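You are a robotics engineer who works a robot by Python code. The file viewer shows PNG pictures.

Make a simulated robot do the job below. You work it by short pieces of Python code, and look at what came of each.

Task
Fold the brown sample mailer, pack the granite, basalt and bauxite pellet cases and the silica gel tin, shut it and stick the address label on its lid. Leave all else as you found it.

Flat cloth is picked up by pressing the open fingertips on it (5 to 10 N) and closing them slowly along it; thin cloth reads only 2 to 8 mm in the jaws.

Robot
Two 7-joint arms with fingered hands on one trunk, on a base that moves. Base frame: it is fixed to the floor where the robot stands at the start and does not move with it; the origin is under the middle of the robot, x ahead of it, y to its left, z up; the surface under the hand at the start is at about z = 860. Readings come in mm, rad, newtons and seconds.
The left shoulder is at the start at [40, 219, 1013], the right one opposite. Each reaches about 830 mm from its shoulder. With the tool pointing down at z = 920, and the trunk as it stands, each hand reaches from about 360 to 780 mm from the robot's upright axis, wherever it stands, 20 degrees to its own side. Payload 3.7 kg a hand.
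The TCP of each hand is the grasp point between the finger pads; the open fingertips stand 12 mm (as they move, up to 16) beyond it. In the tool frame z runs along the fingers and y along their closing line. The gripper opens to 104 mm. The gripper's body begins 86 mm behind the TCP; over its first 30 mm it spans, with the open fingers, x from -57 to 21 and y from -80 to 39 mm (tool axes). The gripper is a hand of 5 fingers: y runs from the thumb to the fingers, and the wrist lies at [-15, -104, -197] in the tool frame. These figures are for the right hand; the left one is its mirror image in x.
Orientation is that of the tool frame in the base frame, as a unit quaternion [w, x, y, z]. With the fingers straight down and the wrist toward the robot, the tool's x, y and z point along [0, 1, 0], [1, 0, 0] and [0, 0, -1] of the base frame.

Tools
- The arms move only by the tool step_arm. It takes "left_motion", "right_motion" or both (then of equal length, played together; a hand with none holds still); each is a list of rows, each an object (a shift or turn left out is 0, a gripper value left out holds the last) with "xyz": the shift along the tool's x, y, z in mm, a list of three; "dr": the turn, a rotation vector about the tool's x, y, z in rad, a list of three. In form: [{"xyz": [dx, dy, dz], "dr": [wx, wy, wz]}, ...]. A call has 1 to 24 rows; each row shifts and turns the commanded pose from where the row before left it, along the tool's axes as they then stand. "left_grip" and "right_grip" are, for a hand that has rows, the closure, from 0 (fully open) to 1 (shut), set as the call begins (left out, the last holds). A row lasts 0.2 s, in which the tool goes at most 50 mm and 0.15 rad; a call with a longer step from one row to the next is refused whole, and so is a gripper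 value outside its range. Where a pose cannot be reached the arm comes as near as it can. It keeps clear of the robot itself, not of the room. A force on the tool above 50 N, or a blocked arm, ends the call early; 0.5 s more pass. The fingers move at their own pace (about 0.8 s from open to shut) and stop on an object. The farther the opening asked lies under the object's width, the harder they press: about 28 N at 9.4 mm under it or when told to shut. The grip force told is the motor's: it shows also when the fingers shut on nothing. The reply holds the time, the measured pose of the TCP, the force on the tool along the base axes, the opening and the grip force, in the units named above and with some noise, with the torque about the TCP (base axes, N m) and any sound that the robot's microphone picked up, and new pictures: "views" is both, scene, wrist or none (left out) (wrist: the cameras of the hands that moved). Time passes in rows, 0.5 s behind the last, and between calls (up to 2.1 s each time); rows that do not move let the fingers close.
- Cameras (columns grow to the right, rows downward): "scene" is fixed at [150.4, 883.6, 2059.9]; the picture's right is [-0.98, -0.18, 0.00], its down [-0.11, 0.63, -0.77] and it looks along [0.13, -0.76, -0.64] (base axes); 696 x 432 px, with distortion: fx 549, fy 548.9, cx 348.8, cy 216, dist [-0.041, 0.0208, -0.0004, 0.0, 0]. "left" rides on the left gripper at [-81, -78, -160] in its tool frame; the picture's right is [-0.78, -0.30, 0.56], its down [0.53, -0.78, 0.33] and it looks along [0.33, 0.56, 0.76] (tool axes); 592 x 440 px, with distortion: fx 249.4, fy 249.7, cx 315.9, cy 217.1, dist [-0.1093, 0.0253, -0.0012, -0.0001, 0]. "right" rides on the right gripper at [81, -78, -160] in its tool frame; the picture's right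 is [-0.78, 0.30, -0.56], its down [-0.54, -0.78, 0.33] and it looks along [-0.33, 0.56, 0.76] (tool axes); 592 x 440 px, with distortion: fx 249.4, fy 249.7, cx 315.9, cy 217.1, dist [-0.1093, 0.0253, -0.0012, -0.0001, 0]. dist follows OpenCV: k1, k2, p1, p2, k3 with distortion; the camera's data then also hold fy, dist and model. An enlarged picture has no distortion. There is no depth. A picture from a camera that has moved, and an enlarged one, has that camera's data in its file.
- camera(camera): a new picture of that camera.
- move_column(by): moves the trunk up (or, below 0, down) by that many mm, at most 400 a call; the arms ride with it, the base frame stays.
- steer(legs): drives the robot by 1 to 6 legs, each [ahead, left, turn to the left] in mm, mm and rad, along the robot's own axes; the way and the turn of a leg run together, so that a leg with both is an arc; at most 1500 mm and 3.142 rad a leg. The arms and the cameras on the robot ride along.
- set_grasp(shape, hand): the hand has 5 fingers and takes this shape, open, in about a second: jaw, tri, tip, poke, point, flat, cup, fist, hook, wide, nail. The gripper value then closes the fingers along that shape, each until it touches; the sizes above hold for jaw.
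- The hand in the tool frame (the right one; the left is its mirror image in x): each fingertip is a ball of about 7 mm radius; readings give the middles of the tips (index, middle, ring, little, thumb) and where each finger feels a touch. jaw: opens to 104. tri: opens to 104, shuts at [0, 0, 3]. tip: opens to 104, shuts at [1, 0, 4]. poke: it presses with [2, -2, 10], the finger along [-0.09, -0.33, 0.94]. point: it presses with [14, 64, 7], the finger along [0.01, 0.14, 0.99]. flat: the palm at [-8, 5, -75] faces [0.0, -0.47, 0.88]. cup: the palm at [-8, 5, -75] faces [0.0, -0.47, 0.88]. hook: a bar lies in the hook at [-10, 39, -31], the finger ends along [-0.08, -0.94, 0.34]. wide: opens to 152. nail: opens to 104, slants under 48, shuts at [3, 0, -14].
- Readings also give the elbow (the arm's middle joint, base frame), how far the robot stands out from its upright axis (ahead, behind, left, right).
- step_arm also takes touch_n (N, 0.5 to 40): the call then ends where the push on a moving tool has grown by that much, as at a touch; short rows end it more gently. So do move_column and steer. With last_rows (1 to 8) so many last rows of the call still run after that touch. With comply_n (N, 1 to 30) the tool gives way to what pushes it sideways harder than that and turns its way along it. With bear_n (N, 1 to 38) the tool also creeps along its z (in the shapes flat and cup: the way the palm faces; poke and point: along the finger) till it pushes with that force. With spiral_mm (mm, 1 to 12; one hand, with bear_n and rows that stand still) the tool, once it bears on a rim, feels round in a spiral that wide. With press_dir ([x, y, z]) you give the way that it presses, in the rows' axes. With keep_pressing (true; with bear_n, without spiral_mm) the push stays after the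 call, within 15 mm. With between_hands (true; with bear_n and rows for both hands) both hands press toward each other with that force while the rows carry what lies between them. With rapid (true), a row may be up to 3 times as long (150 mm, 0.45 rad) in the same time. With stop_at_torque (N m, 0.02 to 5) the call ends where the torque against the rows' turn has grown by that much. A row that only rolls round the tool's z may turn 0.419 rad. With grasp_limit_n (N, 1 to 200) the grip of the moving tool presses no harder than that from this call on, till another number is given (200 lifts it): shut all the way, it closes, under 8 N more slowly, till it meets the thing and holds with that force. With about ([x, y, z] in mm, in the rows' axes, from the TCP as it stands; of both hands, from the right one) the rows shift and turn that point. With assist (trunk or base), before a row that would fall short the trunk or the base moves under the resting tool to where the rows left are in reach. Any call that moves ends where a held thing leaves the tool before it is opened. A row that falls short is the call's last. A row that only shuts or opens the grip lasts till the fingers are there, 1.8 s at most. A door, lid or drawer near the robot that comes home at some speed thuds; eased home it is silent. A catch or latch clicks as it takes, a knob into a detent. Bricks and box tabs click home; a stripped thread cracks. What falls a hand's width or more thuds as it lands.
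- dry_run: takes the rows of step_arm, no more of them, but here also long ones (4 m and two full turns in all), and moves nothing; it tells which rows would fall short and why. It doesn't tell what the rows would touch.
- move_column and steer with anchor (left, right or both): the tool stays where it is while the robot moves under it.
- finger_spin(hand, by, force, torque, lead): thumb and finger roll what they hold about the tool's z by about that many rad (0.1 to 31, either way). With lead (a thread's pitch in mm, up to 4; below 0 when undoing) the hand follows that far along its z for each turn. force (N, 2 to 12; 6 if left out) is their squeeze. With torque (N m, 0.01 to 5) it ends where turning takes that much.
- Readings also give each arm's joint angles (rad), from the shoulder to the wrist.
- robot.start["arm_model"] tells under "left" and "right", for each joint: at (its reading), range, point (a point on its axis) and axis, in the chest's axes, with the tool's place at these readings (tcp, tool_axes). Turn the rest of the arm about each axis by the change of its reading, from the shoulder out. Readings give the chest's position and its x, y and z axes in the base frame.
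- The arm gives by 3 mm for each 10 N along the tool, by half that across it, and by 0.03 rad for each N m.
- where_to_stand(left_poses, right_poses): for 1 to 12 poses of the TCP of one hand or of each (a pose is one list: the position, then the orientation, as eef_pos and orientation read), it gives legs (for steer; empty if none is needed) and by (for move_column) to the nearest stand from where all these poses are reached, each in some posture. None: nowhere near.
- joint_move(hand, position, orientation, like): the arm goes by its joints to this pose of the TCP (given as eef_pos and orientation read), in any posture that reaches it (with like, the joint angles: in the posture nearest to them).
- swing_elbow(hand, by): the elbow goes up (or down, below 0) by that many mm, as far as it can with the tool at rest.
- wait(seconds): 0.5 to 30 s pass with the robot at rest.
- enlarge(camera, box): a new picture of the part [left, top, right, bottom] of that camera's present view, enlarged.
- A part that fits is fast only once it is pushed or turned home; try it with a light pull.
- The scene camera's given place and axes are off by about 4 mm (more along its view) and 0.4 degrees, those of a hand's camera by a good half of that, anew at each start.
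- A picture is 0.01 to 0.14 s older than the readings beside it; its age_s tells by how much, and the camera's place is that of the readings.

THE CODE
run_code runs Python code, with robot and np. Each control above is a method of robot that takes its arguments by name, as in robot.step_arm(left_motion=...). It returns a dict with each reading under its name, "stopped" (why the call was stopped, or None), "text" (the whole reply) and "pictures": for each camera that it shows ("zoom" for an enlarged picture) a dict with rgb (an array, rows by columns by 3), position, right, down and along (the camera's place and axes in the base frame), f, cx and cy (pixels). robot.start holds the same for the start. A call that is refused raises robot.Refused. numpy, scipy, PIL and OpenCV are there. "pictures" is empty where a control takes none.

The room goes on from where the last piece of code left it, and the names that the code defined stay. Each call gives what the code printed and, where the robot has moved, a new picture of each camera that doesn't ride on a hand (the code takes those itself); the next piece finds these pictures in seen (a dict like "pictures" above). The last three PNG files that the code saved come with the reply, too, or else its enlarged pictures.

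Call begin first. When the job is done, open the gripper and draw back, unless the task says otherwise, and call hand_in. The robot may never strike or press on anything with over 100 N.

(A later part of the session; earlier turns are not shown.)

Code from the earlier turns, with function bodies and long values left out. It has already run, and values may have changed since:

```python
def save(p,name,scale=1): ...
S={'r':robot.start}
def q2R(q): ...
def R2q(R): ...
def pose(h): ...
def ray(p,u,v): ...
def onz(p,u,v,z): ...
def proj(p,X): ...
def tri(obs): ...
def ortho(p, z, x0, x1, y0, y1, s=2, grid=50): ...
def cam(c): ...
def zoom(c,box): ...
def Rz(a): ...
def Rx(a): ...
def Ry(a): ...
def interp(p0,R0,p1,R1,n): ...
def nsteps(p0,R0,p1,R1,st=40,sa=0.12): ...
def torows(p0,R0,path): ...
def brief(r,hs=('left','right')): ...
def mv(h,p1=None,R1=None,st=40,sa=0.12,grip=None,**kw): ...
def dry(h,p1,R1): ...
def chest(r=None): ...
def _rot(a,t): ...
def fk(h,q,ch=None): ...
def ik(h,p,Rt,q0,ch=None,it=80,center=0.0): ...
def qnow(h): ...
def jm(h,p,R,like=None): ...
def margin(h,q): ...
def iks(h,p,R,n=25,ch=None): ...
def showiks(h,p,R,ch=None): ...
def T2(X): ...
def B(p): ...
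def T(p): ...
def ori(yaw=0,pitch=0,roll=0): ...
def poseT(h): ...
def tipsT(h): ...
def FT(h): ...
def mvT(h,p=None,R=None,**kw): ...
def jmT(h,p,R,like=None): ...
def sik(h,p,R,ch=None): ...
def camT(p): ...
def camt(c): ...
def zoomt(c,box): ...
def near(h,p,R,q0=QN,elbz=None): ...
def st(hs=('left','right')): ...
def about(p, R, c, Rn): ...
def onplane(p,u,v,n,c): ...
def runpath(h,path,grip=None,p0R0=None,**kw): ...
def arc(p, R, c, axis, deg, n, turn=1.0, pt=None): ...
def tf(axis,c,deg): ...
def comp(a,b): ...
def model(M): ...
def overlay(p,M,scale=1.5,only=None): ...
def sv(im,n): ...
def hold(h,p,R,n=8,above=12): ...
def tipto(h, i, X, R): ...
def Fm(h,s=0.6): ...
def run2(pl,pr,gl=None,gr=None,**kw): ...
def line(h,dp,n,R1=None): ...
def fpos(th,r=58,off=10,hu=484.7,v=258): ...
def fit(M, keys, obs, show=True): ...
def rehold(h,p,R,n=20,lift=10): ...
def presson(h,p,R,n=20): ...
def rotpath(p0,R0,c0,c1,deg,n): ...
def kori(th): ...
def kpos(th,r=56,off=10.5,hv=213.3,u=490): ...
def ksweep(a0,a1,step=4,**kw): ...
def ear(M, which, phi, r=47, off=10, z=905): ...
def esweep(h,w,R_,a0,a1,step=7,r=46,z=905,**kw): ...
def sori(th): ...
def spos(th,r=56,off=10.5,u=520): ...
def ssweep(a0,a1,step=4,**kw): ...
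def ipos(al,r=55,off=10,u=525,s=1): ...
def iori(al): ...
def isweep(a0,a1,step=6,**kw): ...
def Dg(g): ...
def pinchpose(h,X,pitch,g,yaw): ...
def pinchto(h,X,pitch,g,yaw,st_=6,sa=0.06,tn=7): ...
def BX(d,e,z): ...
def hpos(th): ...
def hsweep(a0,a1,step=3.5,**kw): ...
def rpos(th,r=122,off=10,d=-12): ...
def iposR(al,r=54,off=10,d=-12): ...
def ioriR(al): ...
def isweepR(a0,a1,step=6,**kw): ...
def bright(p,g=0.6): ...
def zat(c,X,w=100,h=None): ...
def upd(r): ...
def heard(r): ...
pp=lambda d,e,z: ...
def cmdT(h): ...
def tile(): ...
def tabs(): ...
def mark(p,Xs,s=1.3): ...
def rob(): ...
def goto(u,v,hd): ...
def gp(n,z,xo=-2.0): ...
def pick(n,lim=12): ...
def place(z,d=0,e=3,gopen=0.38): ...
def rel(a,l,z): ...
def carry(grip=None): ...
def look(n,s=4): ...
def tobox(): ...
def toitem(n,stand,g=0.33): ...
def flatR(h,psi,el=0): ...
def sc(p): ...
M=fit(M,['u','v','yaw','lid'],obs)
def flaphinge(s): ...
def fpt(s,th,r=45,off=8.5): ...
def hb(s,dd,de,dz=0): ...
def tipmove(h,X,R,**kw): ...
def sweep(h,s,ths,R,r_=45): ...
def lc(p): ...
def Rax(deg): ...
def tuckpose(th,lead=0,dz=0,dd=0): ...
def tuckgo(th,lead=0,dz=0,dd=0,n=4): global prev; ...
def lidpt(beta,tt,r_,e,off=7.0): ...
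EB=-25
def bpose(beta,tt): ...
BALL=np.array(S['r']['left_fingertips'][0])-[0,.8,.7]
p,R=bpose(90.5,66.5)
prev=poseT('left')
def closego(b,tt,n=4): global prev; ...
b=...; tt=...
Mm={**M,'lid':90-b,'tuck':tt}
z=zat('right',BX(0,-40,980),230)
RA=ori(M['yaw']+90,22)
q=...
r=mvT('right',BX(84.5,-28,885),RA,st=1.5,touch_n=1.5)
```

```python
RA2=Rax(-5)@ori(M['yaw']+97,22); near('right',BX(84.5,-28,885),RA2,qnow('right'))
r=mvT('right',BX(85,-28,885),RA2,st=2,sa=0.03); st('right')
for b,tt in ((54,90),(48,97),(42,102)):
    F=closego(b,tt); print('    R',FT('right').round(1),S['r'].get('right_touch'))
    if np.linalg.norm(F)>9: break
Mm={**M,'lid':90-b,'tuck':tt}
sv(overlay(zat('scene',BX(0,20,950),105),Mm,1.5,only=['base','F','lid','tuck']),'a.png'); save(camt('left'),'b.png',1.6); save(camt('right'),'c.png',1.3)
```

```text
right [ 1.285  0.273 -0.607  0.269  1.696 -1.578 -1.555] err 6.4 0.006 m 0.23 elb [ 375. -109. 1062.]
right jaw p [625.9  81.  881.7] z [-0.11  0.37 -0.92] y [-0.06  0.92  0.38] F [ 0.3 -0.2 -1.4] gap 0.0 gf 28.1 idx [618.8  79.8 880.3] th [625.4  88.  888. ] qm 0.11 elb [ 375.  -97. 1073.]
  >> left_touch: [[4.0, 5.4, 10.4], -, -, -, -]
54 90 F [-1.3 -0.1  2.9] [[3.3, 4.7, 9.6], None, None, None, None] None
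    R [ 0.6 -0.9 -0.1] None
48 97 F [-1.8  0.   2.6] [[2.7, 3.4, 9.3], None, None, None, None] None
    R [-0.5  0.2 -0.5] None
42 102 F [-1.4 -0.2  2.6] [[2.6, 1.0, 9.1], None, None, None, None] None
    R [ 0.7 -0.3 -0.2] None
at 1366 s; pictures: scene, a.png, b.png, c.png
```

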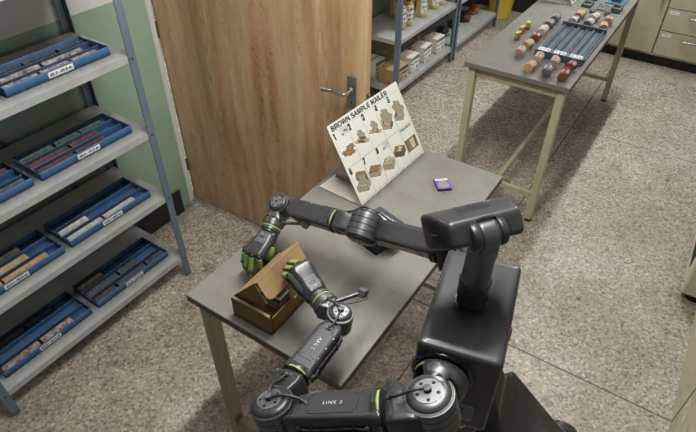

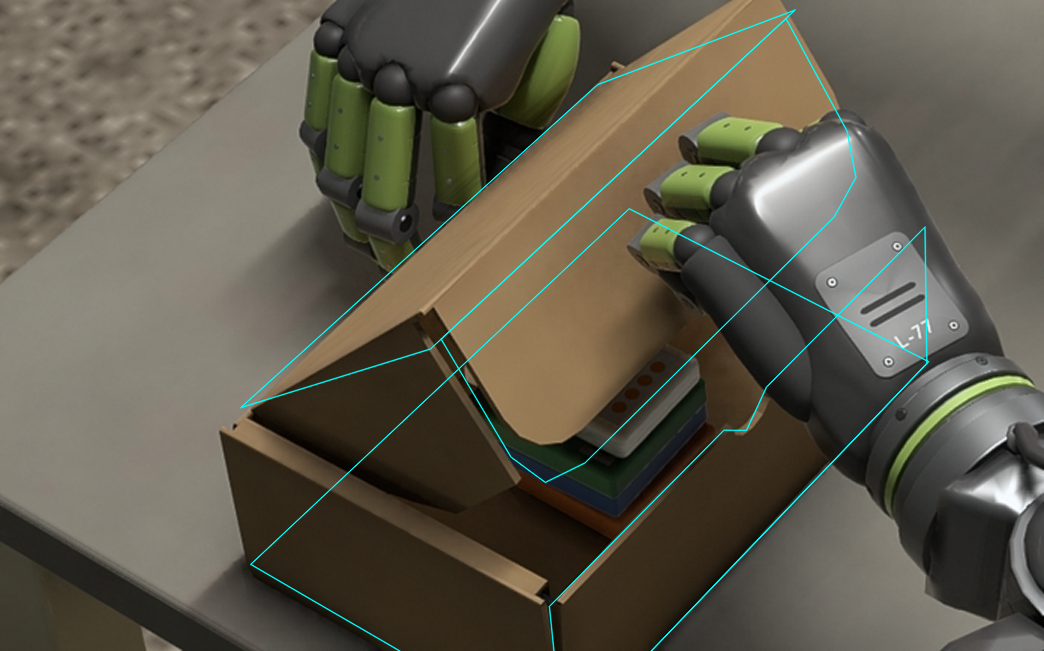

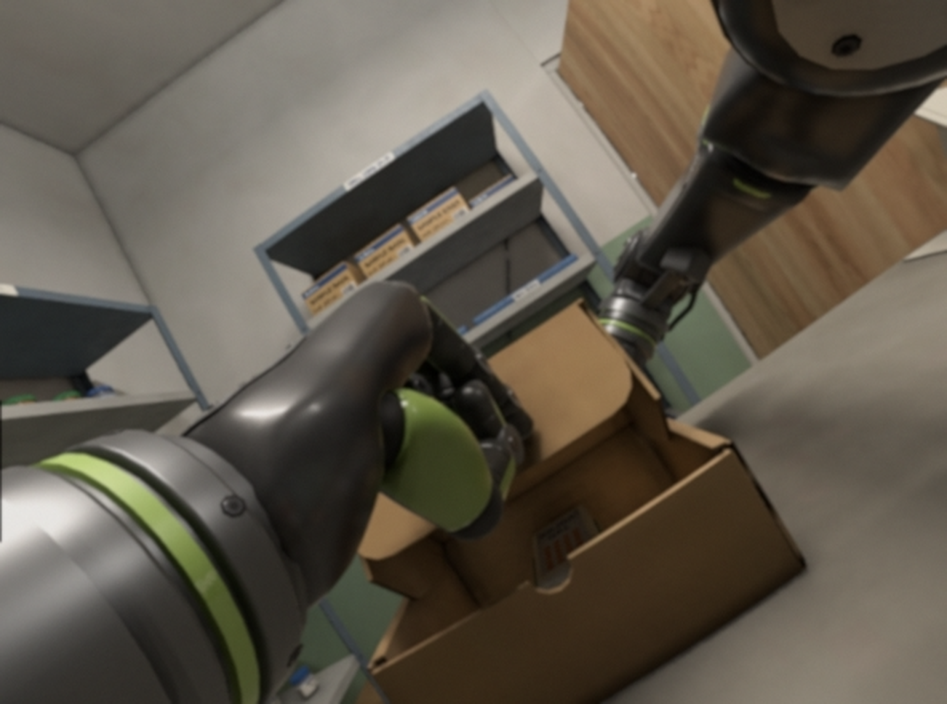

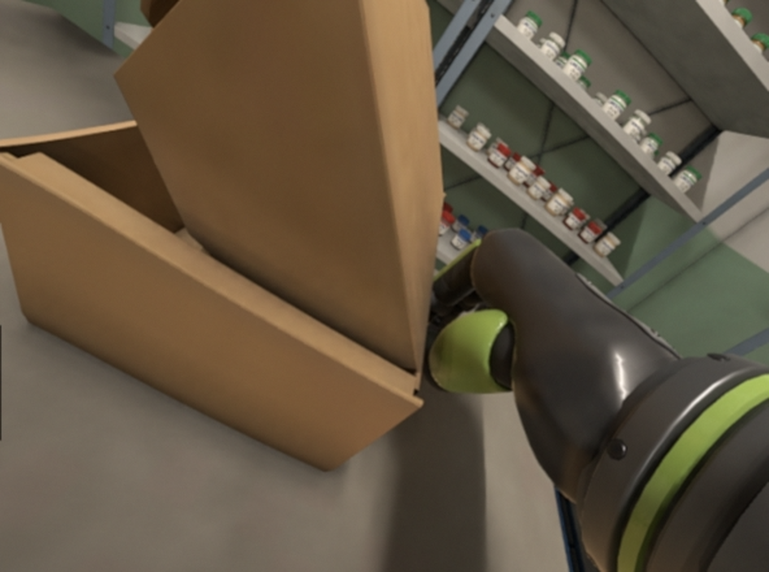

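```python
zs=zat('scene',BX(0,20,950),105); pl=lc(camt('left'))
obs=[(zs,'lid',1,421/1.5,314/1.5),(zs,'tuck',3,545/1.5,443/1.5),(zs,'lid',0,250/1.5,412/1.5),(zs,'F',1,556/1.5,603/1.5),(zs,'base',1,250/1.5,566/1.5),
     (pl,'lid',2,583/1.6,302/1.6),(pl,'F',5,733/1.6,445/1.6),(pl,'base',3,804/1.6,566/1.6),(pl,'F',1,374/1.6,665/1.6)]
Mf=fit(Mm,['u','v','yaw','K','lid','tuck','F'],obs)
sv(overlay(zs,Mf,1.5,only=['F','lid','tuck','K']),'a.png'); sv(overlay(pl,Mf,2,only=['F','lid','tuck']),'b.png')
P=model(Mf); print('tip',P['tuck'][3].round(1),'crease',P['tuck'][0].round(1),'front top',P['F'][1].round(1),'hinge',P['lid'][0].round(1))
tip=poseT('left')[0]+poseT('left')[1]@BALL; t=P['tuck'][1]-P['tuck'][0]; t/=np.linalg.norm(t); print('ball',tip.round(1),'r',(tip-P['tuck'][0])@t, 'off',np.cross([0,1,0],t)@(tip-P['tuck'][0]))
```

```text
{'u': 547.9, 'v': 107.9, 'yaw': 2.1, 'K': 95.2, 'lid': 37.1, 'tuck': 118.7, 'F': 90.5} res mm [ 0.1  1.7  1.1 -5.3 -0.8  1.6 -3.2 -3.8 -2.2 -0.   3.   0.9 -1.6  1.2  2.1 -0.   0.8  5.7]
tip [499.7 172.2 965.2] crease [ 520.6  195.  1028.3] front top [476.1 206.3 933.5] hinge [606.8 203.1 933.2]
ball [491.9  83.1 997.6] r 39.617689056158945 off 17.147907790010724
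at 1366 s; pictures: a.png, b.png
```

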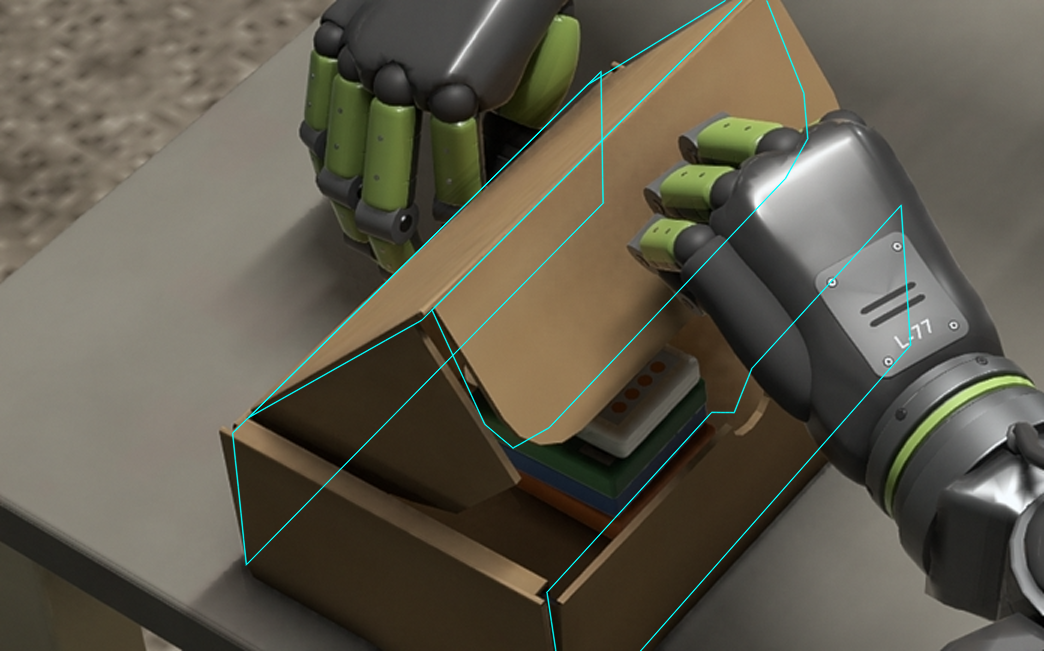

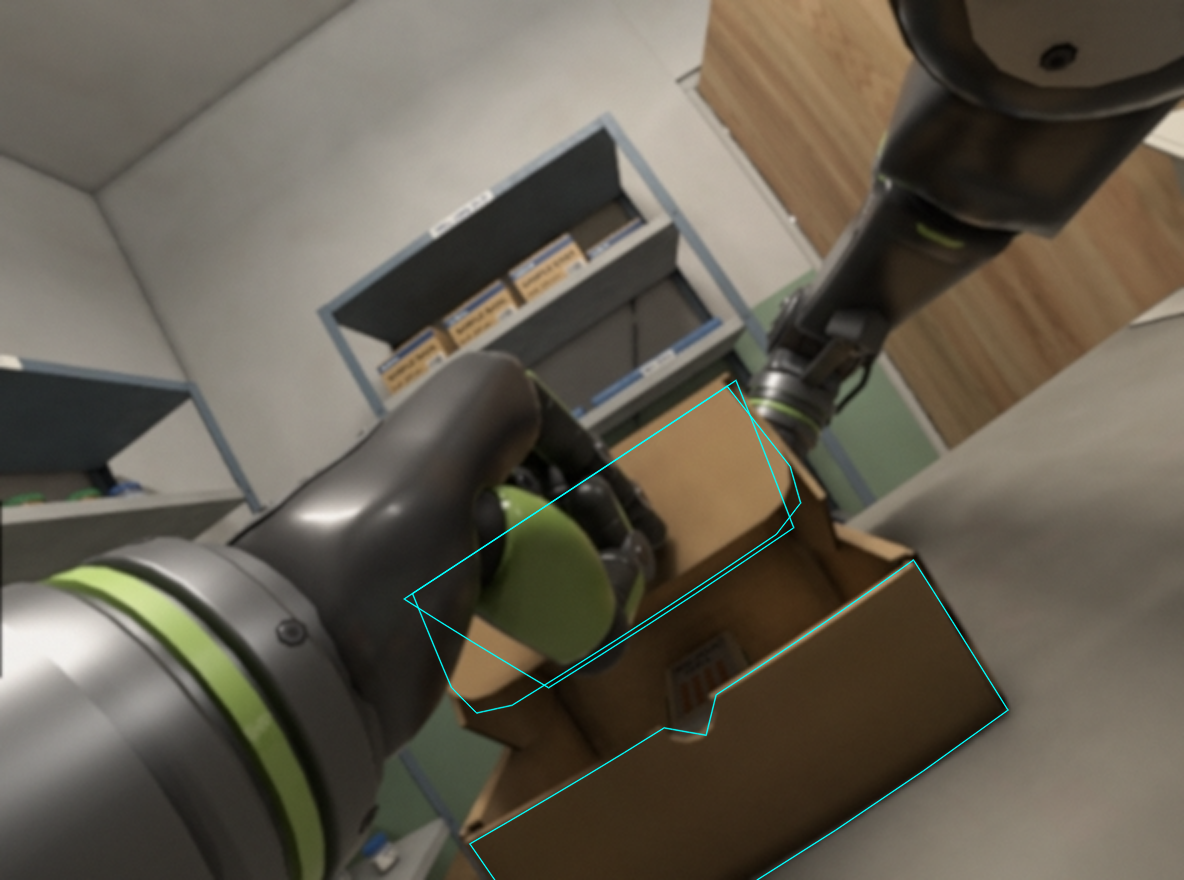

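```python
st('left'); st('right')
obs=[(zs,'lid',1,421/1.5,314/1.5),(zs,'tuck',2,540/1.5,443/1.5),(zs,'lid',0,250/1.5,412/1.5),(zs,'F',1,556/1.5,603/1.5),(zs,'base',1,250/1.5,566/1.5),
     (pl,'lid',2,583/1.6,302/1.6),(pl,'F',5,733/1.6,445/1.6),(pl,'base',3,804/1.6,566/1.6),(pl,'F',1,374/1.6,665/1.6)]
Mf=fit(Mm,['K','lid','tuck'],obs)
sv(overlay(zs,Mf,1.5,only=['F','lid','tuck','K']),'a.png'); sv(overlay(pl,Mf,2,only=['F','lid','tuck']),'b.png')
P=model(Mf); print('tip',P['tuck'][3].round(1),'crease',P['tuck'][0].round(1),'front top',P['F'][1].round(1),'hinge',P['lid'][0].round(1))
tip=poseT('left')[0]+poseT('left')[1]@BALL; t=P['tuck'][1]-P['tuck'][0]; t/=np.linalg.norm(t); print('ball',tip.round(1),'r',(tip-P['tuck'][0])@t, 'off',np.cross([0,1,0],t)@(tip-P['tuck'][0]))
print('R tip',np.linalg.norm((P['tuck'][3]-P['lid'][0])[[0,2]]),'avail',P['lid'][0][0]-P['F'][1][0])
```

```text
left poke p [490.6  85.6 998.7] z [ 0.8  -0.26 -0.54] y [ 0.51 -0.17  0.84] F [-1.6 -0.3  1.9] gap 0.1 gf 0.1 idx [491.1  83.6 997.3] th [ 455.2   90.5 1019.3] qm 0.53 elb [ 236.  459. 1044.]
  >> left_mean force: [-1.34, 0.32, 2.55] | left_touch: [[2.6, 1.0, 9.1], -, -, -, -] | right_mean force: [0.23, -0.17, 0.14]
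right jaw p [627.6  81.2 884.1] z [-0.11  0.37 -0.92] y [-0.06  0.92  0.38] F [ 0.7 -0.3 -0.2] gap 0.0 gf 28.1 idx [620.5  80.  882.7] th [627.1  88.2 890.5] qm 0.10 elb [ 376.  -95. 1077.]
  >> left_mean force: [-1.34, 0.32, 2.55] | left_touch: [[2.6, 1.0, 9.1], -, -, -, -] | right_mean force: [0.23, -0.17, 0.14]
{'K': 94.3, 'lid': 36.4, 'tuck': 101.9} res mm [-3.3  0.5  0.3  2.1  0.7  0.7 -2.4  0.9  0.  -0.8  0.8 -0.9  2.4  6.9  6.8  9.6 -5.4 12.3]
tip [481.9 175.3 977.7] crease [ 522.6  197.  1030.7] front top [471.7 210.4 933.5] hinge [606.4 201.5 933.3]
ball [491.9  83.1 997.6] r 44.44983282448262 off 4.28545980979821
R tip 132.18378064216276 avail 134.69524070976905
at 1366 s; pictures: a.png, b.png
```

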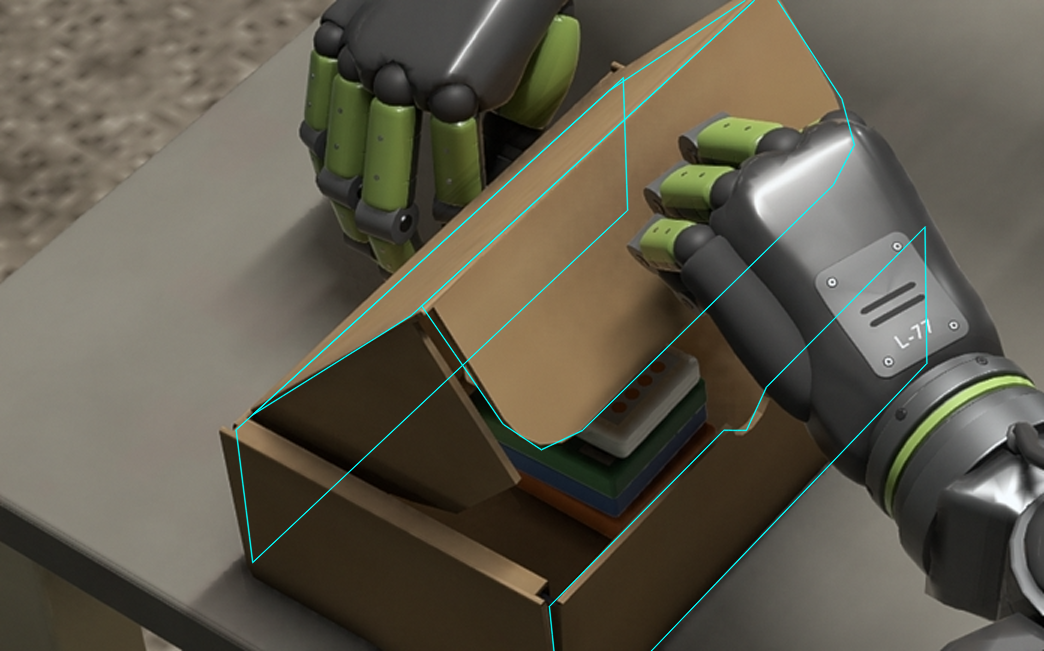

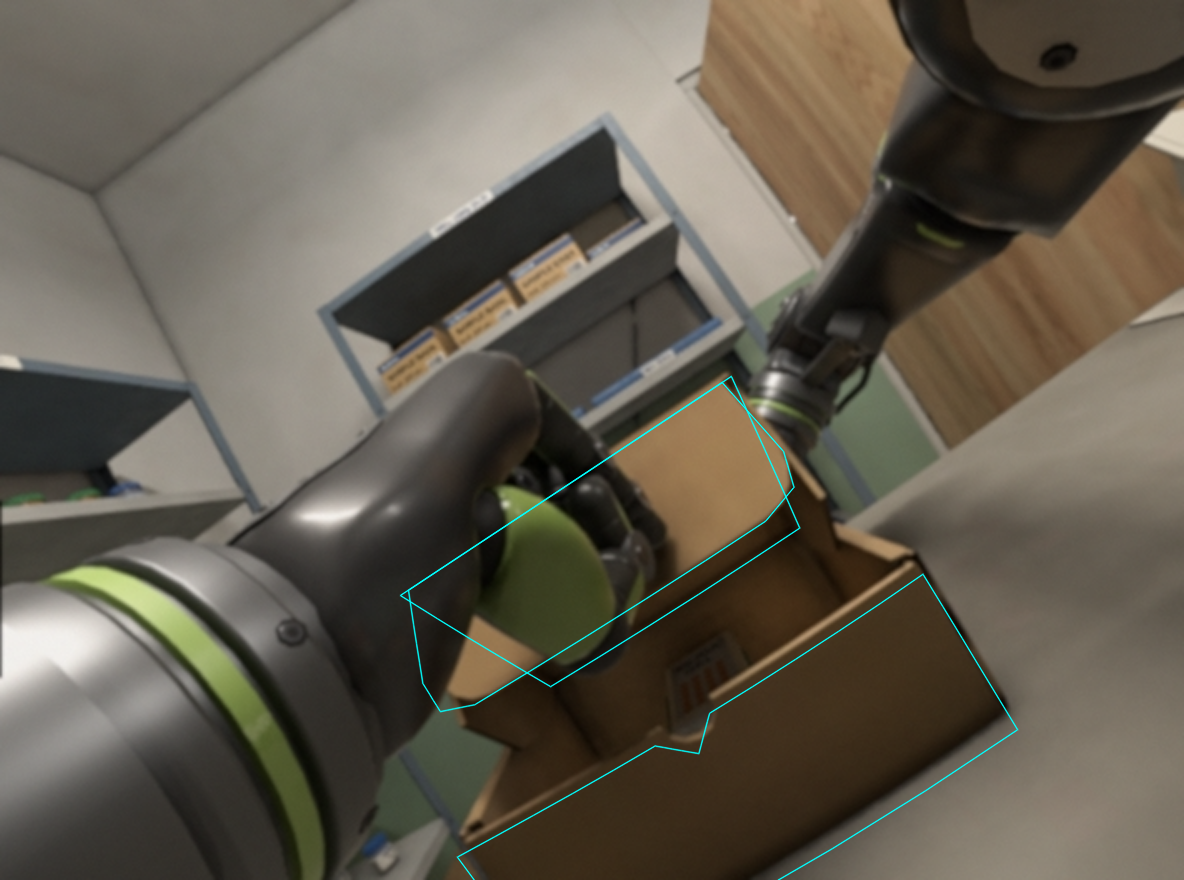

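```python
Hh=np.array([606.4,0,933.3])
def ballto(X,pit,n=4):
    global prev
    R=ori(M['yaw']-18,pit); p=np.array(X,float)-R@BALL
    r=runpath('left',interp(*prev,p,R,n),p0R0=prev); prev=(p,R)
    F=Fm('left'); b=poseT('left')[0]+poseT('left')[1]@BALL
    print('ball',b.round(1),'F',np.round(F,1),'R',FT('right').round(1),S['r'].get('left_touch'),S['r'].get('right_touch'),r['stopped']); return F
def pol(rad,el,v=83.): return np.array([606.4-rad*np.cos(np.radians(el)),v,933.3+rad*np.sin(np.radians(el))])
for rad,el,pit in ((136,35,54),(143,42,51),(150,49,48),(165,52,48)):
    ballto(pol(rad,el),pit)
r=upd(robot.wait(seconds=1))
zs=zat('scene',BX(0,20,965),105); pl=lc(camt('left'))
M2={**M,'K':91,'lid':18,'tuck':70}
sv(overlay(zs,M2,1.5,only=['F','lid','tuck']),'a.png'); sv(overlay(pl,M2,2,only=['F','lid','tuck']),'b.png')
```

```text
ball [ 494.1   83.8 1013.5] F [-1.5  0.7  1.3] R [ 0.7 -0.  -0.3] [[3.4, 3.4, 10.1], None, None, None, None] None None
ball [ 499.    82.2 1029.7] F [-0.5  0.6  0.7] R [ 0.6 -0.5  0. ] [[-0.7, -1.4, 8.9], None, None, None, None] None None
ball [ 507.4   82.9 1046.5] F [-0.1 -0.1  0.3] R [ 1.1 -0.2  0. ] None None None
ball [ 504.6   82.4 1062.5] F [-0.  -0.1  0.2] R [ 0.1 -0.3 -0.7] None None None
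at 1376 s; pictures: scene, a.png, b.png
```

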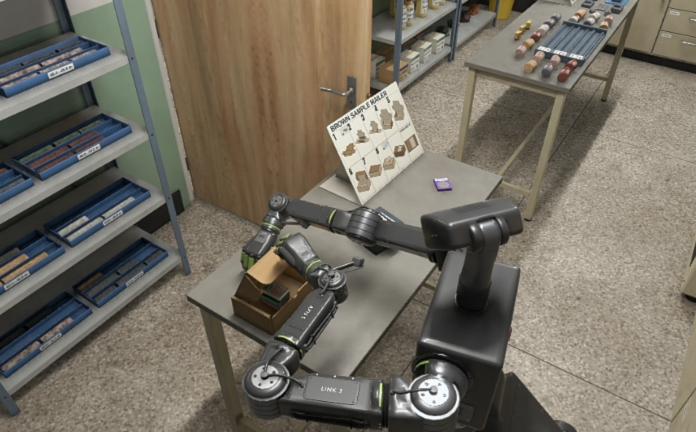

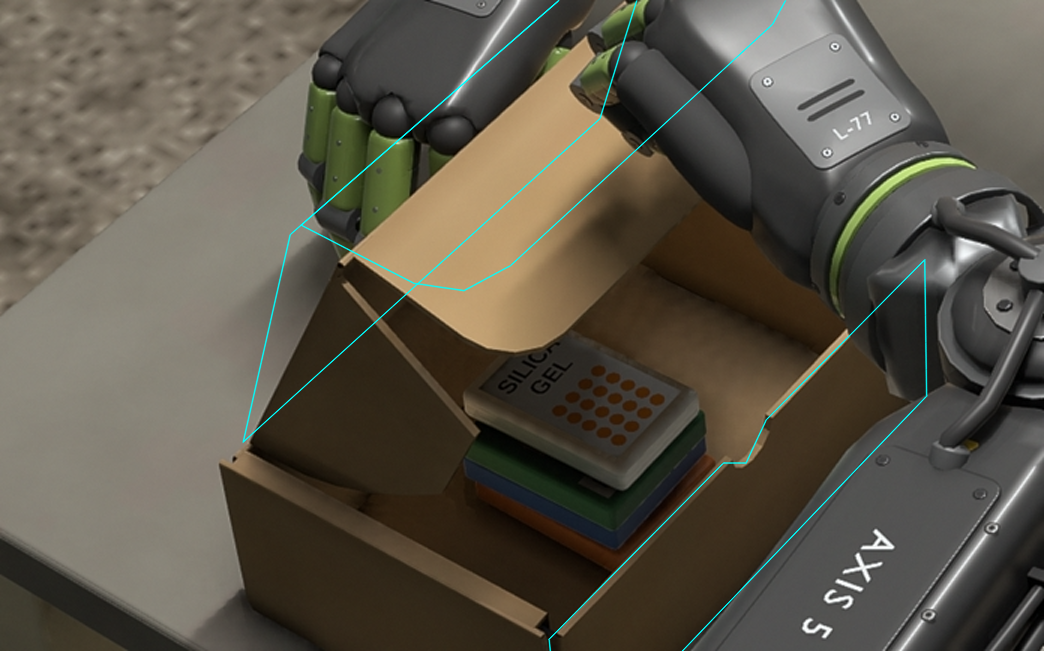

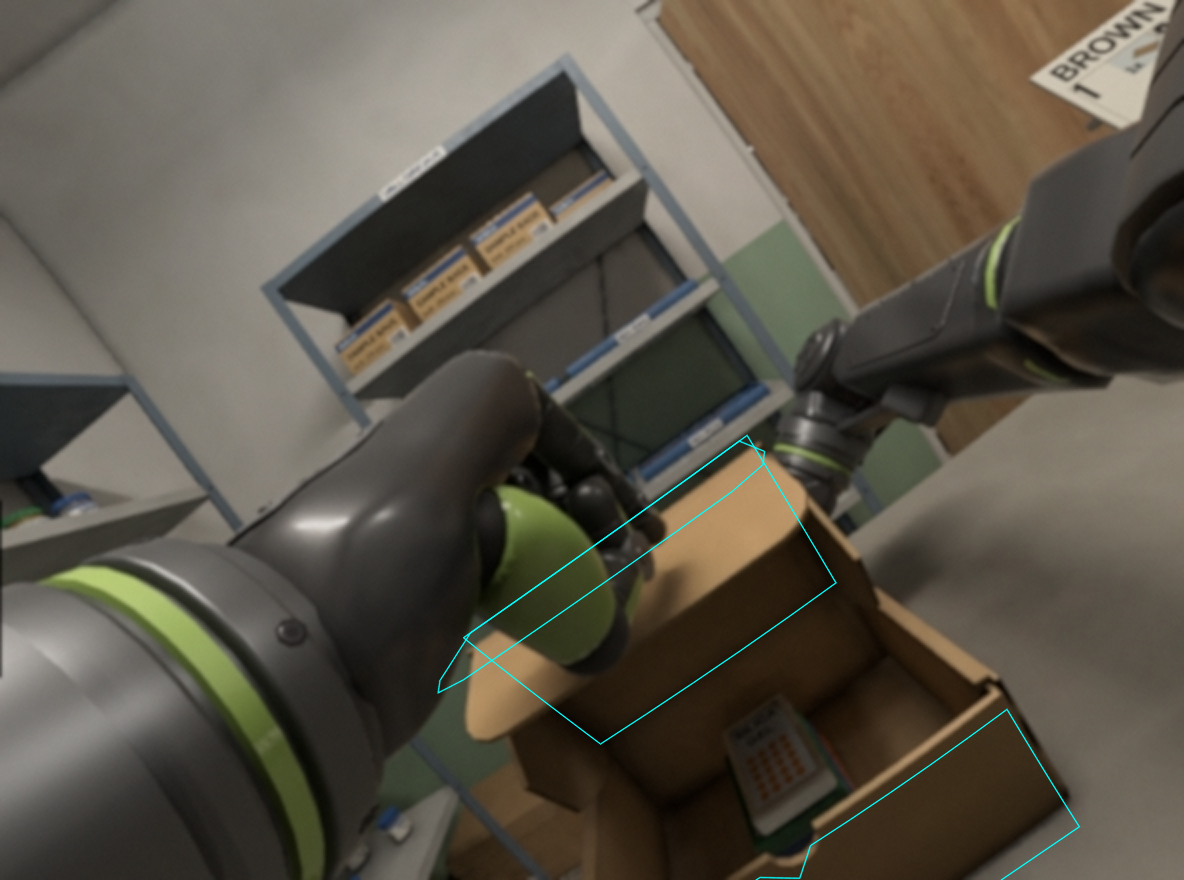

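```python
obs=[(zs,'lid',1,343/1.5,262/1.5),(zs,'tuck',2,512/1.5,352/1.5),(zs,'lid',0,250/1.5,446/1.5)]
M2=fit(M2,['K','lid','tuck'],obs)
sv(overlay(zs,M2,1.5,only=['F','lid','tuck']),'a.png')
P=model(M2); print('tip',P['tuck'][3].round(1),'crease',P['tuck'][0].round(1),'hinge',P['lid'][0].round(1))
def ballat(beta,tt,r_,K,off=5.5):
    P=model({**M,'K':K,'lid':90-beta-(K-90),'tuck':tt})['tuck']; C=(P[0]+P[-1])/2; t=P[1]-P[0]; t/=np.linalg.norm(t)
    n=np.cross([0,1.,0],t); X=C+r_*t+off*n; X[1]=83; return X
b0=90-M2['lid']-(M2['K']-90); print(b0, ballat(b0,M2['tuck'],27,M2['K']))
```

```text
{'K': 94.4, 'lid': 21.3, 'tuck': 74.1} res mm [-2.4  2.7 -0.1 -0.   0.7  0.3]
tip [ 484.7  175.3 1037.7] crease [ 550.5  196.8 1049.1] hinge [606.3 201.5 933.3]
64.3 [ 522.386   83.    1049.903]
at 1376 s; pictures: a.png
```

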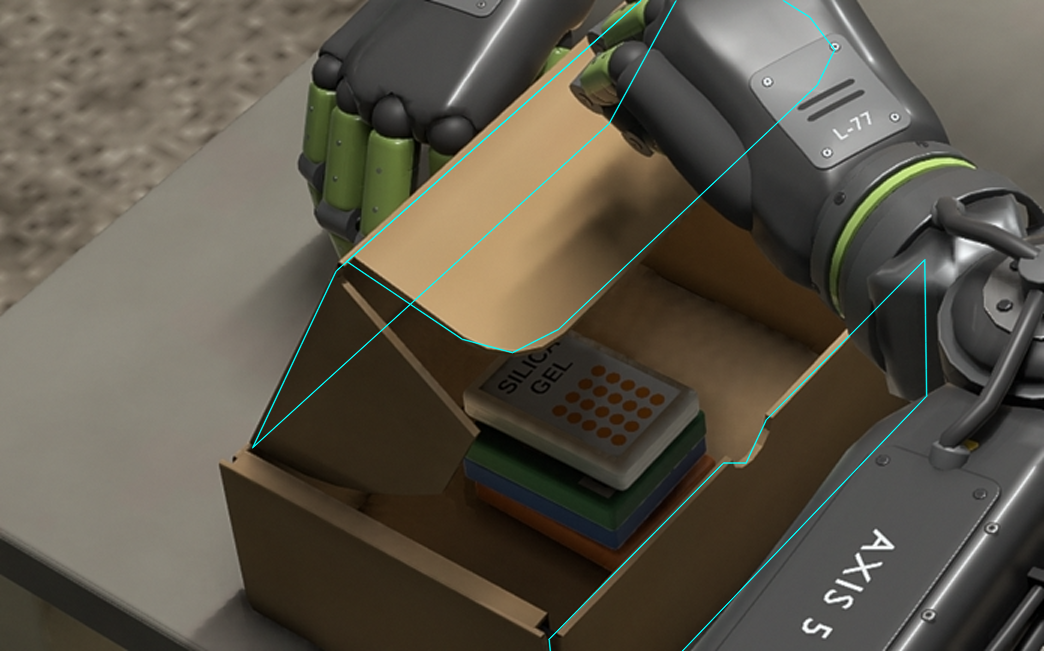

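```python
K0=94.3
ballto(ballat(64.3,74,31,K0,off=15),46)
for b,tt,r_,pit in ((64,76,31,46),(59,84,30,49),(53,93,29,52),(46,100,28,55),(40,103,28,57)):
    F=ballto(ballat(b,tt,r_,K0),pit)
    if np.linalg.norm(F)>10: break
zs=zat('scene',BX(-10,30,950),95)
M3={**M,'K':K0,'lid':90-b-(K0-90),'tuck':tt}
sv(overlay(zs,M3,1.5,only=['F','lid','tuck']),'a.png'); save(camt('right'),'b.png',1.5)
```

```text
ball [ 515.1   82.4 1059.1] F [-0.  -0.1 -0.4] R [-0.1  1.4  0.8] None None None
ball [ 516.    81.6 1048.2] F [-0.1 -0.1  0.7] R [0.2 0.3 0.7] [[-1.8, -2.7, 8.2], None, None, None, None] None None
ball [ 509.    82.6 1036.8] F [-0.9 -0.4  1.4] R [-0.7  0.8  0.1] [[1.0, 1.8, 8.5], None, None, None, None] None None
ball [ 501.1   83.  1022.7] F [-0.7  0.6  1.6] R [ 0.3 -0.1 -0.4] [[1.7, 1.2, 8.9], None, None, None, None] None None
ball [ 494.5   81.  1008.1] F [-1.6 -0.2  2.2] R [ 0.5  0.2 -0.9] [[2.5, 2.3, 9.6], None, None, None, None] None None
ball [488.7  81.8 993.7] F [-1.6 -0.2  1.6] R [-0.   0.9 -0.6] [[3.2, 2.0, 9.7], None, None, None, None] None None
at 1389 s; pictures: scene, a.png, b.png
```

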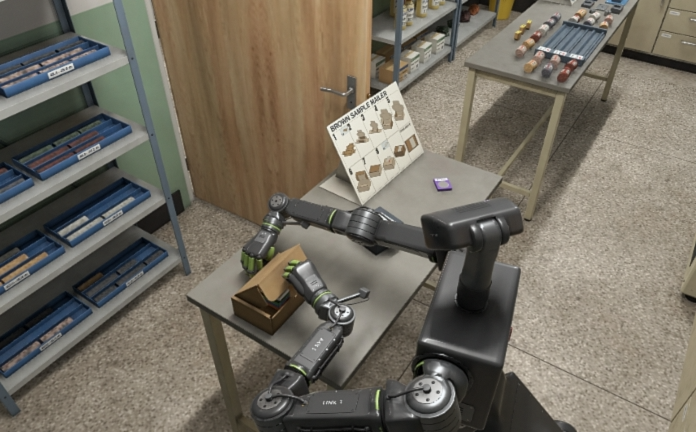

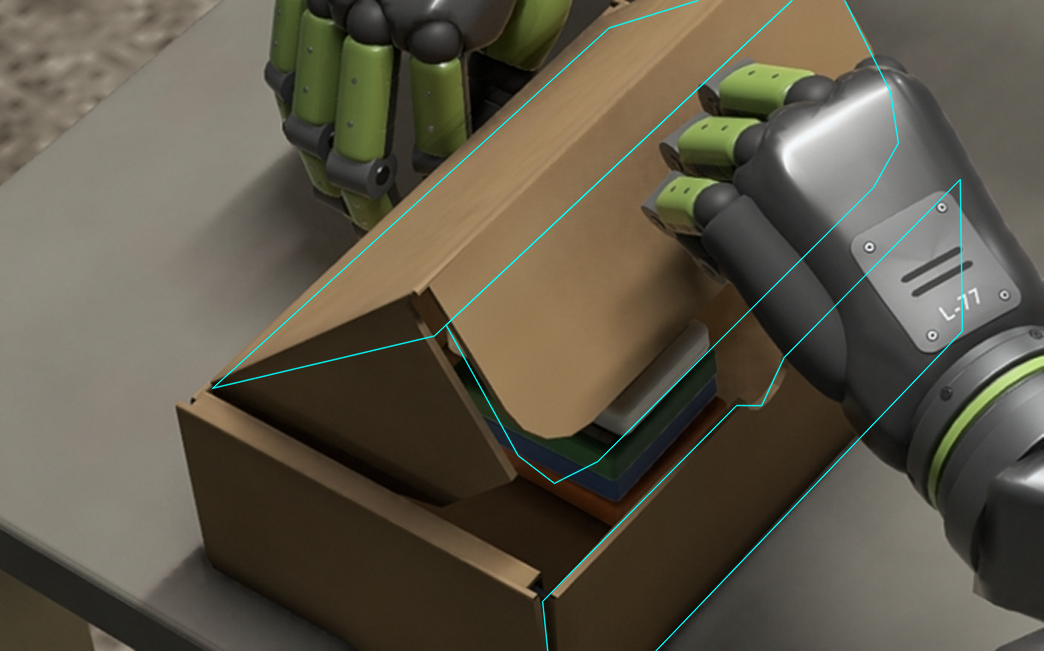

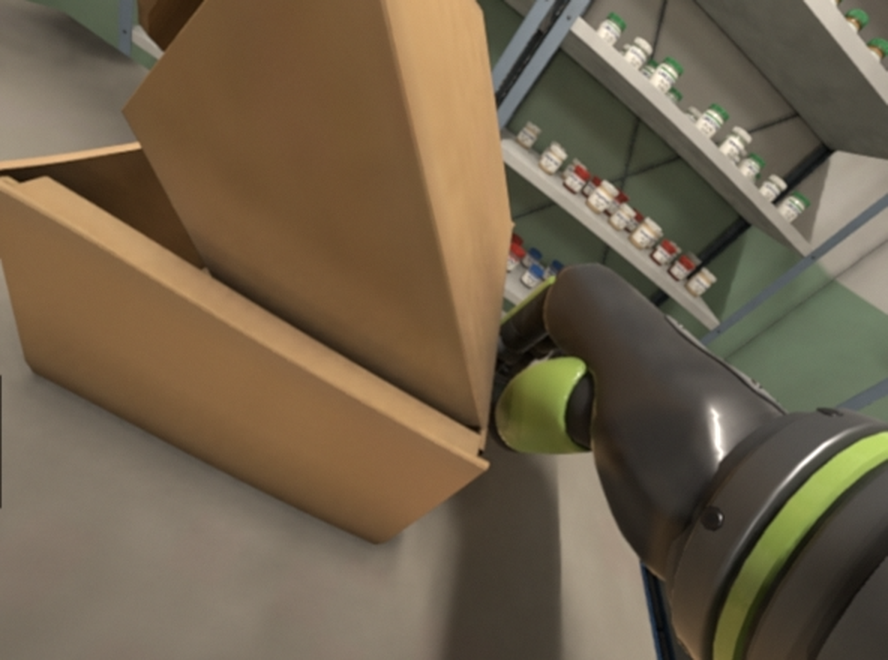

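```python
for rad,el,pit in ((136,35,54),(143,42,51),(152,48,46),(200,48,35)):
    ballto(pol(rad,el),pit)
r=mvT('left',[455,85,1105],ori(M['yaw'],10),st=12,sa=0.1)
r=upd(robot.set_grasp(shape='jaw',hand='left'))
r=upd(robot.step_arm(left_motion=[{}]*7,left_grip=0.65)); tp=np.array(r['left_fingertips']); print(tp); st('left')
FI=np.array([0,(tp[0,1]+tp[1,1])/2,4.0]); TH=tp[4]*[0,1,1]; print(np.linalg.norm(FI-TH))
def lf(beta,s,w,v=83.):
    b=np.radians(beta); return np.array([606.4-s*np.cos(b)+w*np.sin(b),v,933.3+s*np.sin(b)+w*np.cos(b)])
def jpose(beta,s=104,w=6.5,rho=24.7):
    R=ori(M['yaw'],90-beta-rho); return lf(beta,s,w)-R@FI,R
q=qnow('left')
for a in ((62,130,10),(62,),(45,),(30,),(21,),(21,104,6.5,70),(0,104,6.5,92)):
    p,R=jpose(*a); print(a,'thumb',(p+R@TH).round(1),end=' '); q=near('left',p,R,q)
zs=zat('scene',BX(0,20,965),105)
sv(overlay(zs,{**M,'K':94.3,'lid':23.5,'tuck':75},1.5,only=['F','lid','tuck']),'a.png')
```

```text
ball [ 495.2   82.4 1012.4] F [-0.9 -0.4  1.5] R [ 0.9  0.1 -0.2] [[3.4, 3.4, 9.8], None, None, None, None] None None
ball [ 498.1   81.9 1030.1] F [-0.8 -0.   0.3] R [ 0.6  0.5 -0.2] [[-1.8, -1.3, 9.0], None, None, None, None] None None
ball [ 504.7   82.8 1046.1] F [-0.2 -0.1 -0.1] R [ 0.2 -0.2 -0.3] None None None
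ball [ 470.9   82.6 1082.9] F [-0.3  0.1 -0. ] R [0.1 0.  0.1] None None None
[[ -5.7  25.2   4.1]
 [ 11.2  25.    4.6]
 [ 28.2  26.    0.5]
 [ 43.   28.1 -12.3]
 [  0.1 -25.7   2.7]]
left jaw p [ 455.6   85.5 1103.9] z [ 0.17  0.   -0.99] y [ 0.99 -0.01  0.17] F [-1.  -0.1  0.1] gap 37.1 gf 0.1 idx [ 481.    79.5 1104. ] th [ 430.7   85.9 1096.9] qm 0.38 elb [ 264.  381. 1214.]
  >> left_mean force: [0.05, 0.11, -0.05] | right_mean force: [0.15, 0.0, -0.07]
50.81663113587913
(62, 130, 10) thumb [ 503.4   83.4 1051.2] left [ 1.746 -0.07  -1.395  1.282  1.057 -1.464  1.112] err 0.0 0.000 m 0.33 elb [ 279.  352. 1184.]
(62,) thumb [ 512.5   83.4 1026.6] left [ 1.704 -0.075 -1.425  1.265  1.025 -1.421  1.115] err 0.0 0.000 m 0.33 elb [ 281.  351. 1171.]
(45,) thumb [489.4  83.3 995. ] left [ 1.664  0.031 -1.573  1.664  0.667 -1.421  1.482] err 0.0 0.000 m 0.43 elb [ 278.  385. 1155.]
(30,) thumb [477.4  83.3 962.6] left [ 1.6    0.039 -1.747  1.842  0.282 -1.514  1.737] err 0.0 0.000 m 0.44 elb [ 279.  388. 1132.]
(21,) thumb [474.4  83.3 942.1] left [ 1.547  0.017 -1.87   1.87   0.047 -1.594  1.854] err 0.0 0.000 m 0.41 elb [ 280.  381. 1112.]
(21, 104, 6.5, 70) thumb [460.9  83.4 978.8] left [ 1.675 -0.01  -1.517  1.482  1.067 -1.442  1.283] err 0.0 0.000 m 0.39 elb [ 280.  372. 1160.]
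(0, 104, 6.5, 92) thumb [451.7  83.4 942.9] left [ 1.619 -0.001 -1.563  1.521  1.024 -1.419  1.33 ] err 0.0 0.000 m 0.40 elb [ 281.  375. 1141.]
at 1401 s; pictures: scene, a.png
```

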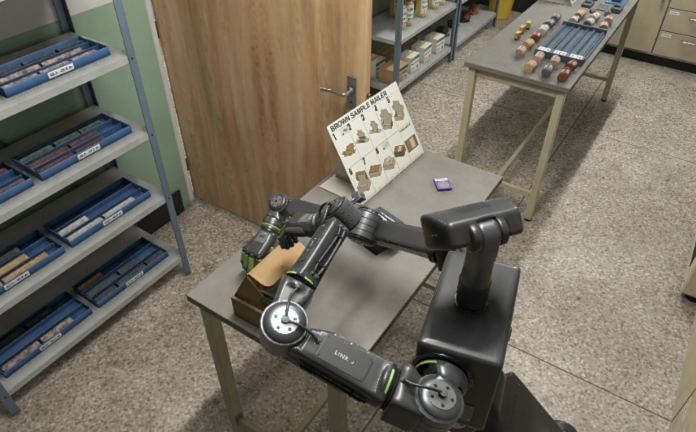

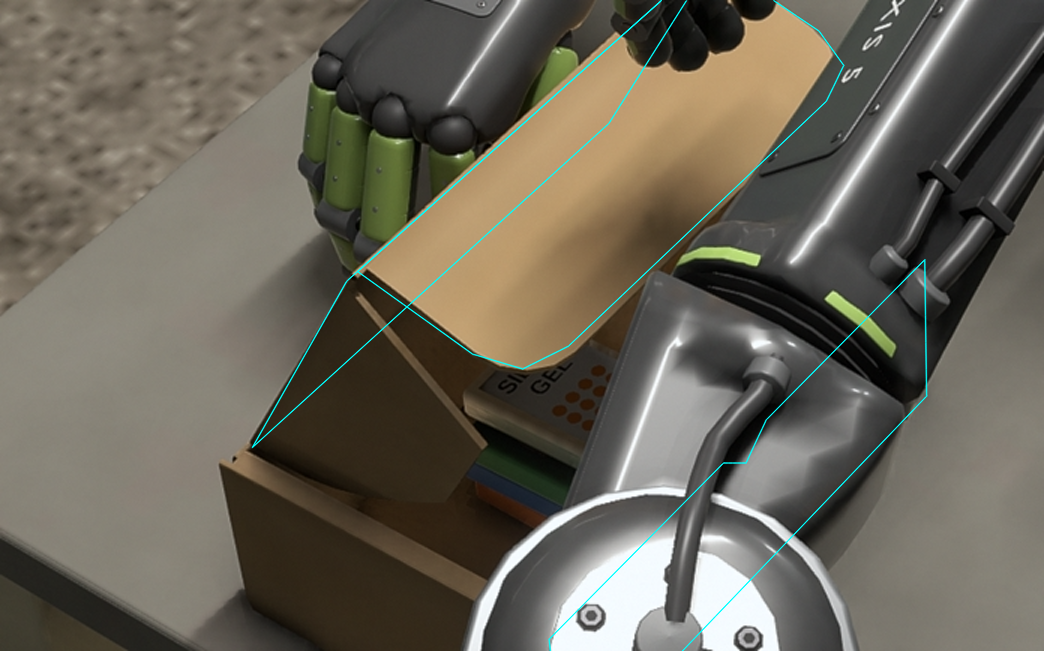

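```python
p,R=jpose(62,165,12); r=mvT('left',p,R,st=15,sa=0.08)
prev=poseT('left')
def jgo(*a,n=4):
    global prev
    p,R=jpose(*a); r=runpath('left',interp(*prev,p,R,n),p0R0=prev); prev=(p,R)
    F=Fm('left'); t=tipsT('left')
    print(a,'idx',t[0][[0,2]].round(1),'th',t[4][[0,2]].round(1),'F',np.round(F,1),'R',FT('right').round(1),[i for i,x in enumerate(S['r'].get('left_touch') or []) if x],[i for i,x in enumerate(S['r'].get('right_touch') or []) if x],r['stopped']); return F
for a in ((62,140,12),(62,124,10),(59,114,8),(53,108,6.5),(45,105.5,6.5),(36,105,6.5)):
    F=jgo(*a)
    if np.linalg.norm(F)>10: break
r=upd(robot.swing_elbow(hand='left',by=-70)); st('left')
zs=zat('scene',BX(-20,40,945),85)
sv(overlay(zs,{**M,'K':94.3,'lid':90-36-4.3,'tuck':102},1.5,only=['F','lid','tuck']),'a.png'); save(camt('left'),'b.png',1.6)
```

```text
(62, 140, 12) idx [ 551. 1064.] th [ 500.2 1062.6] F [-0.2 -0.   0.2] R [ 0.8 -0.2  0.3] [] [] None
(62, 124, 10) idx [ 555.9 1048.4] th [ 505. 1047.] F [-0.  -0.2 -0.2] R [0.5 0.  0.5] [] [] None
(59, 114, 8) idx [ 554.3 1035.2] th [ 502.2 1029.8] F [-1.  -0.4  1.1] R [-0.4  0.2 -0.4] [4] [] None
(53, 108, 6.5) idx [ 545.2 1023.6] th [ 495.2 1014.4] F [-0.9 -0.2  1.7] R [ 1.7 -0.2  0.2] [0, 1, 2, 4] [] None
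(45, 105.5, 6.5) idx [ 532.8 1011.4] th [487.1 996.5] F [-1.5 -0.2  2. ] R [ 1.4  0.1 -1.1] [2, 4] [0] None
(36, 105, 6.5) idx [521.7 999. ] th [479.  977.2] F [-1.7 -0.5  2.1] R [2.6 1.2 0.2] [2, 4] [0] None
left jaw p [498.6  83.7 991.9] z [ 0.48 -0.   -0.88] y [ 0.88 -0.01  0.48] F [-2.   0.   2.3] gap 33.1 gf 0.5 idx [520.3  77.9 999. ] th [477.5  83.8 977.2] qm 0.46 elb [ 273.  392. 1107.]
  >> left_touch: [-, -, [28.8, 14.9, 4.2], -, [-0.5, -22.5, 9.0]]
at 1416 s; pictures: scene, a.png, b.png
```

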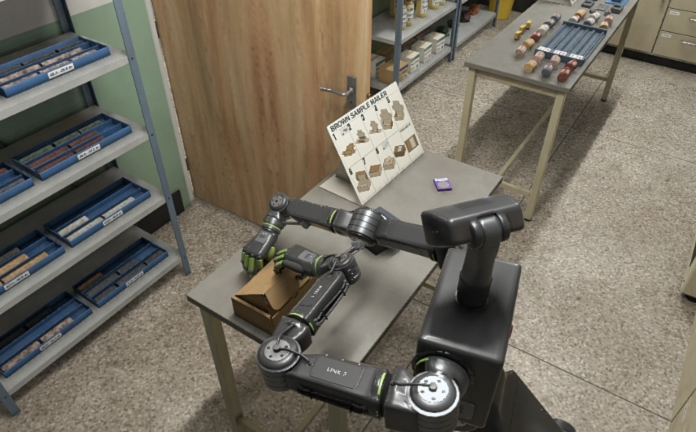

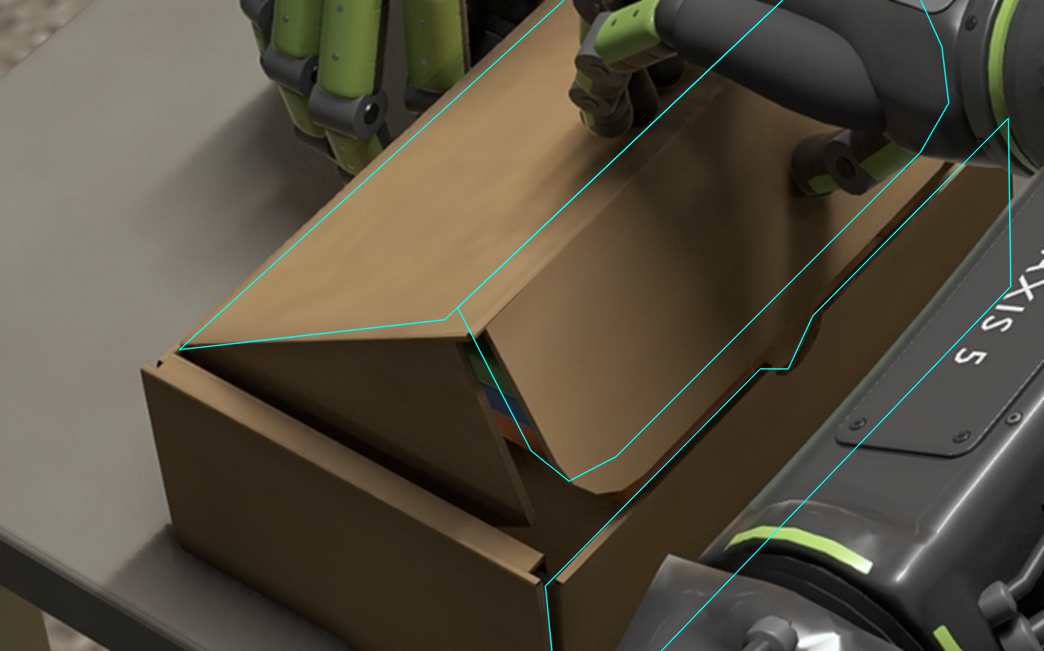

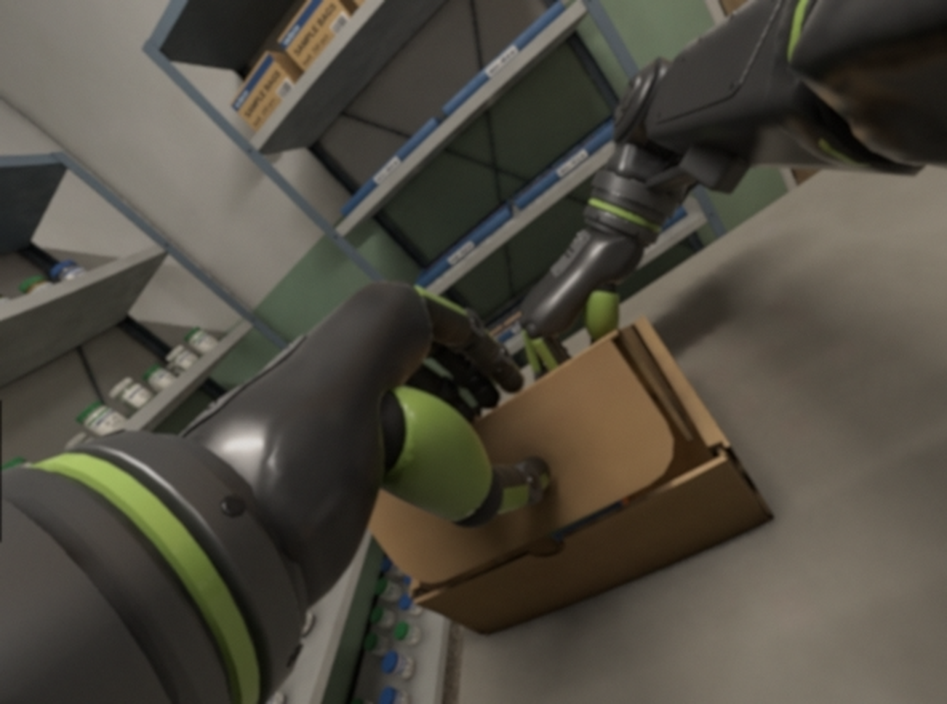

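```python
obs=[(zs,'lid',1,472/1.5,337/1.5),(zs,'tuck',2,600/1.5,493/1.5),(zs,'lid',0,182/1.5,346/1.5)]
M4=fit({**M,'K':94.3,'lid':53,'tuck':100},['K','lid','tuck'],obs)
P=model(M4); print('tip',P['tuck'][3].round(1),'crease',P['tuck'][0].round(1),'hinge',P['lid'][0].round(1),'front',P['F'][1].round(1))
print('R tip',np.linalg.norm((P['tuck'][3]-P['lid'][0])[[0,2]]),'avail',P['lid'][0][0]-P['F'][1][0])
sv(overlay(zs,M4,1.5,only=['F','tuck']),'a.png')
save(zoomt('left',[330,240,480,350]),'b.png',1.5)
print(S['r']['left_fingertips'])
```

```text
{'K': 96.0, 'lid': 50.1, 'tuck': 94.2} res mm [-3.1  0.1 -0.1  2.   0.7  1.8]
tip [464.4 175.4 946.8] crease [ 497.6  197.2 1004.8] hinge [604.3 201.5 933.1] front [471.7 210.4 933.5]
R tip 140.56118876052176 avail 132.59726054997753
[[-5.7, 22.4, 4.3], [10.1, 23.5, 4.1], [28.1, 20.1, 0.8], [43.0, 20.2, -11.5], [-0.1, -25.6, 2.6]]
at 1416 s; pictures: a.png, b.png
```

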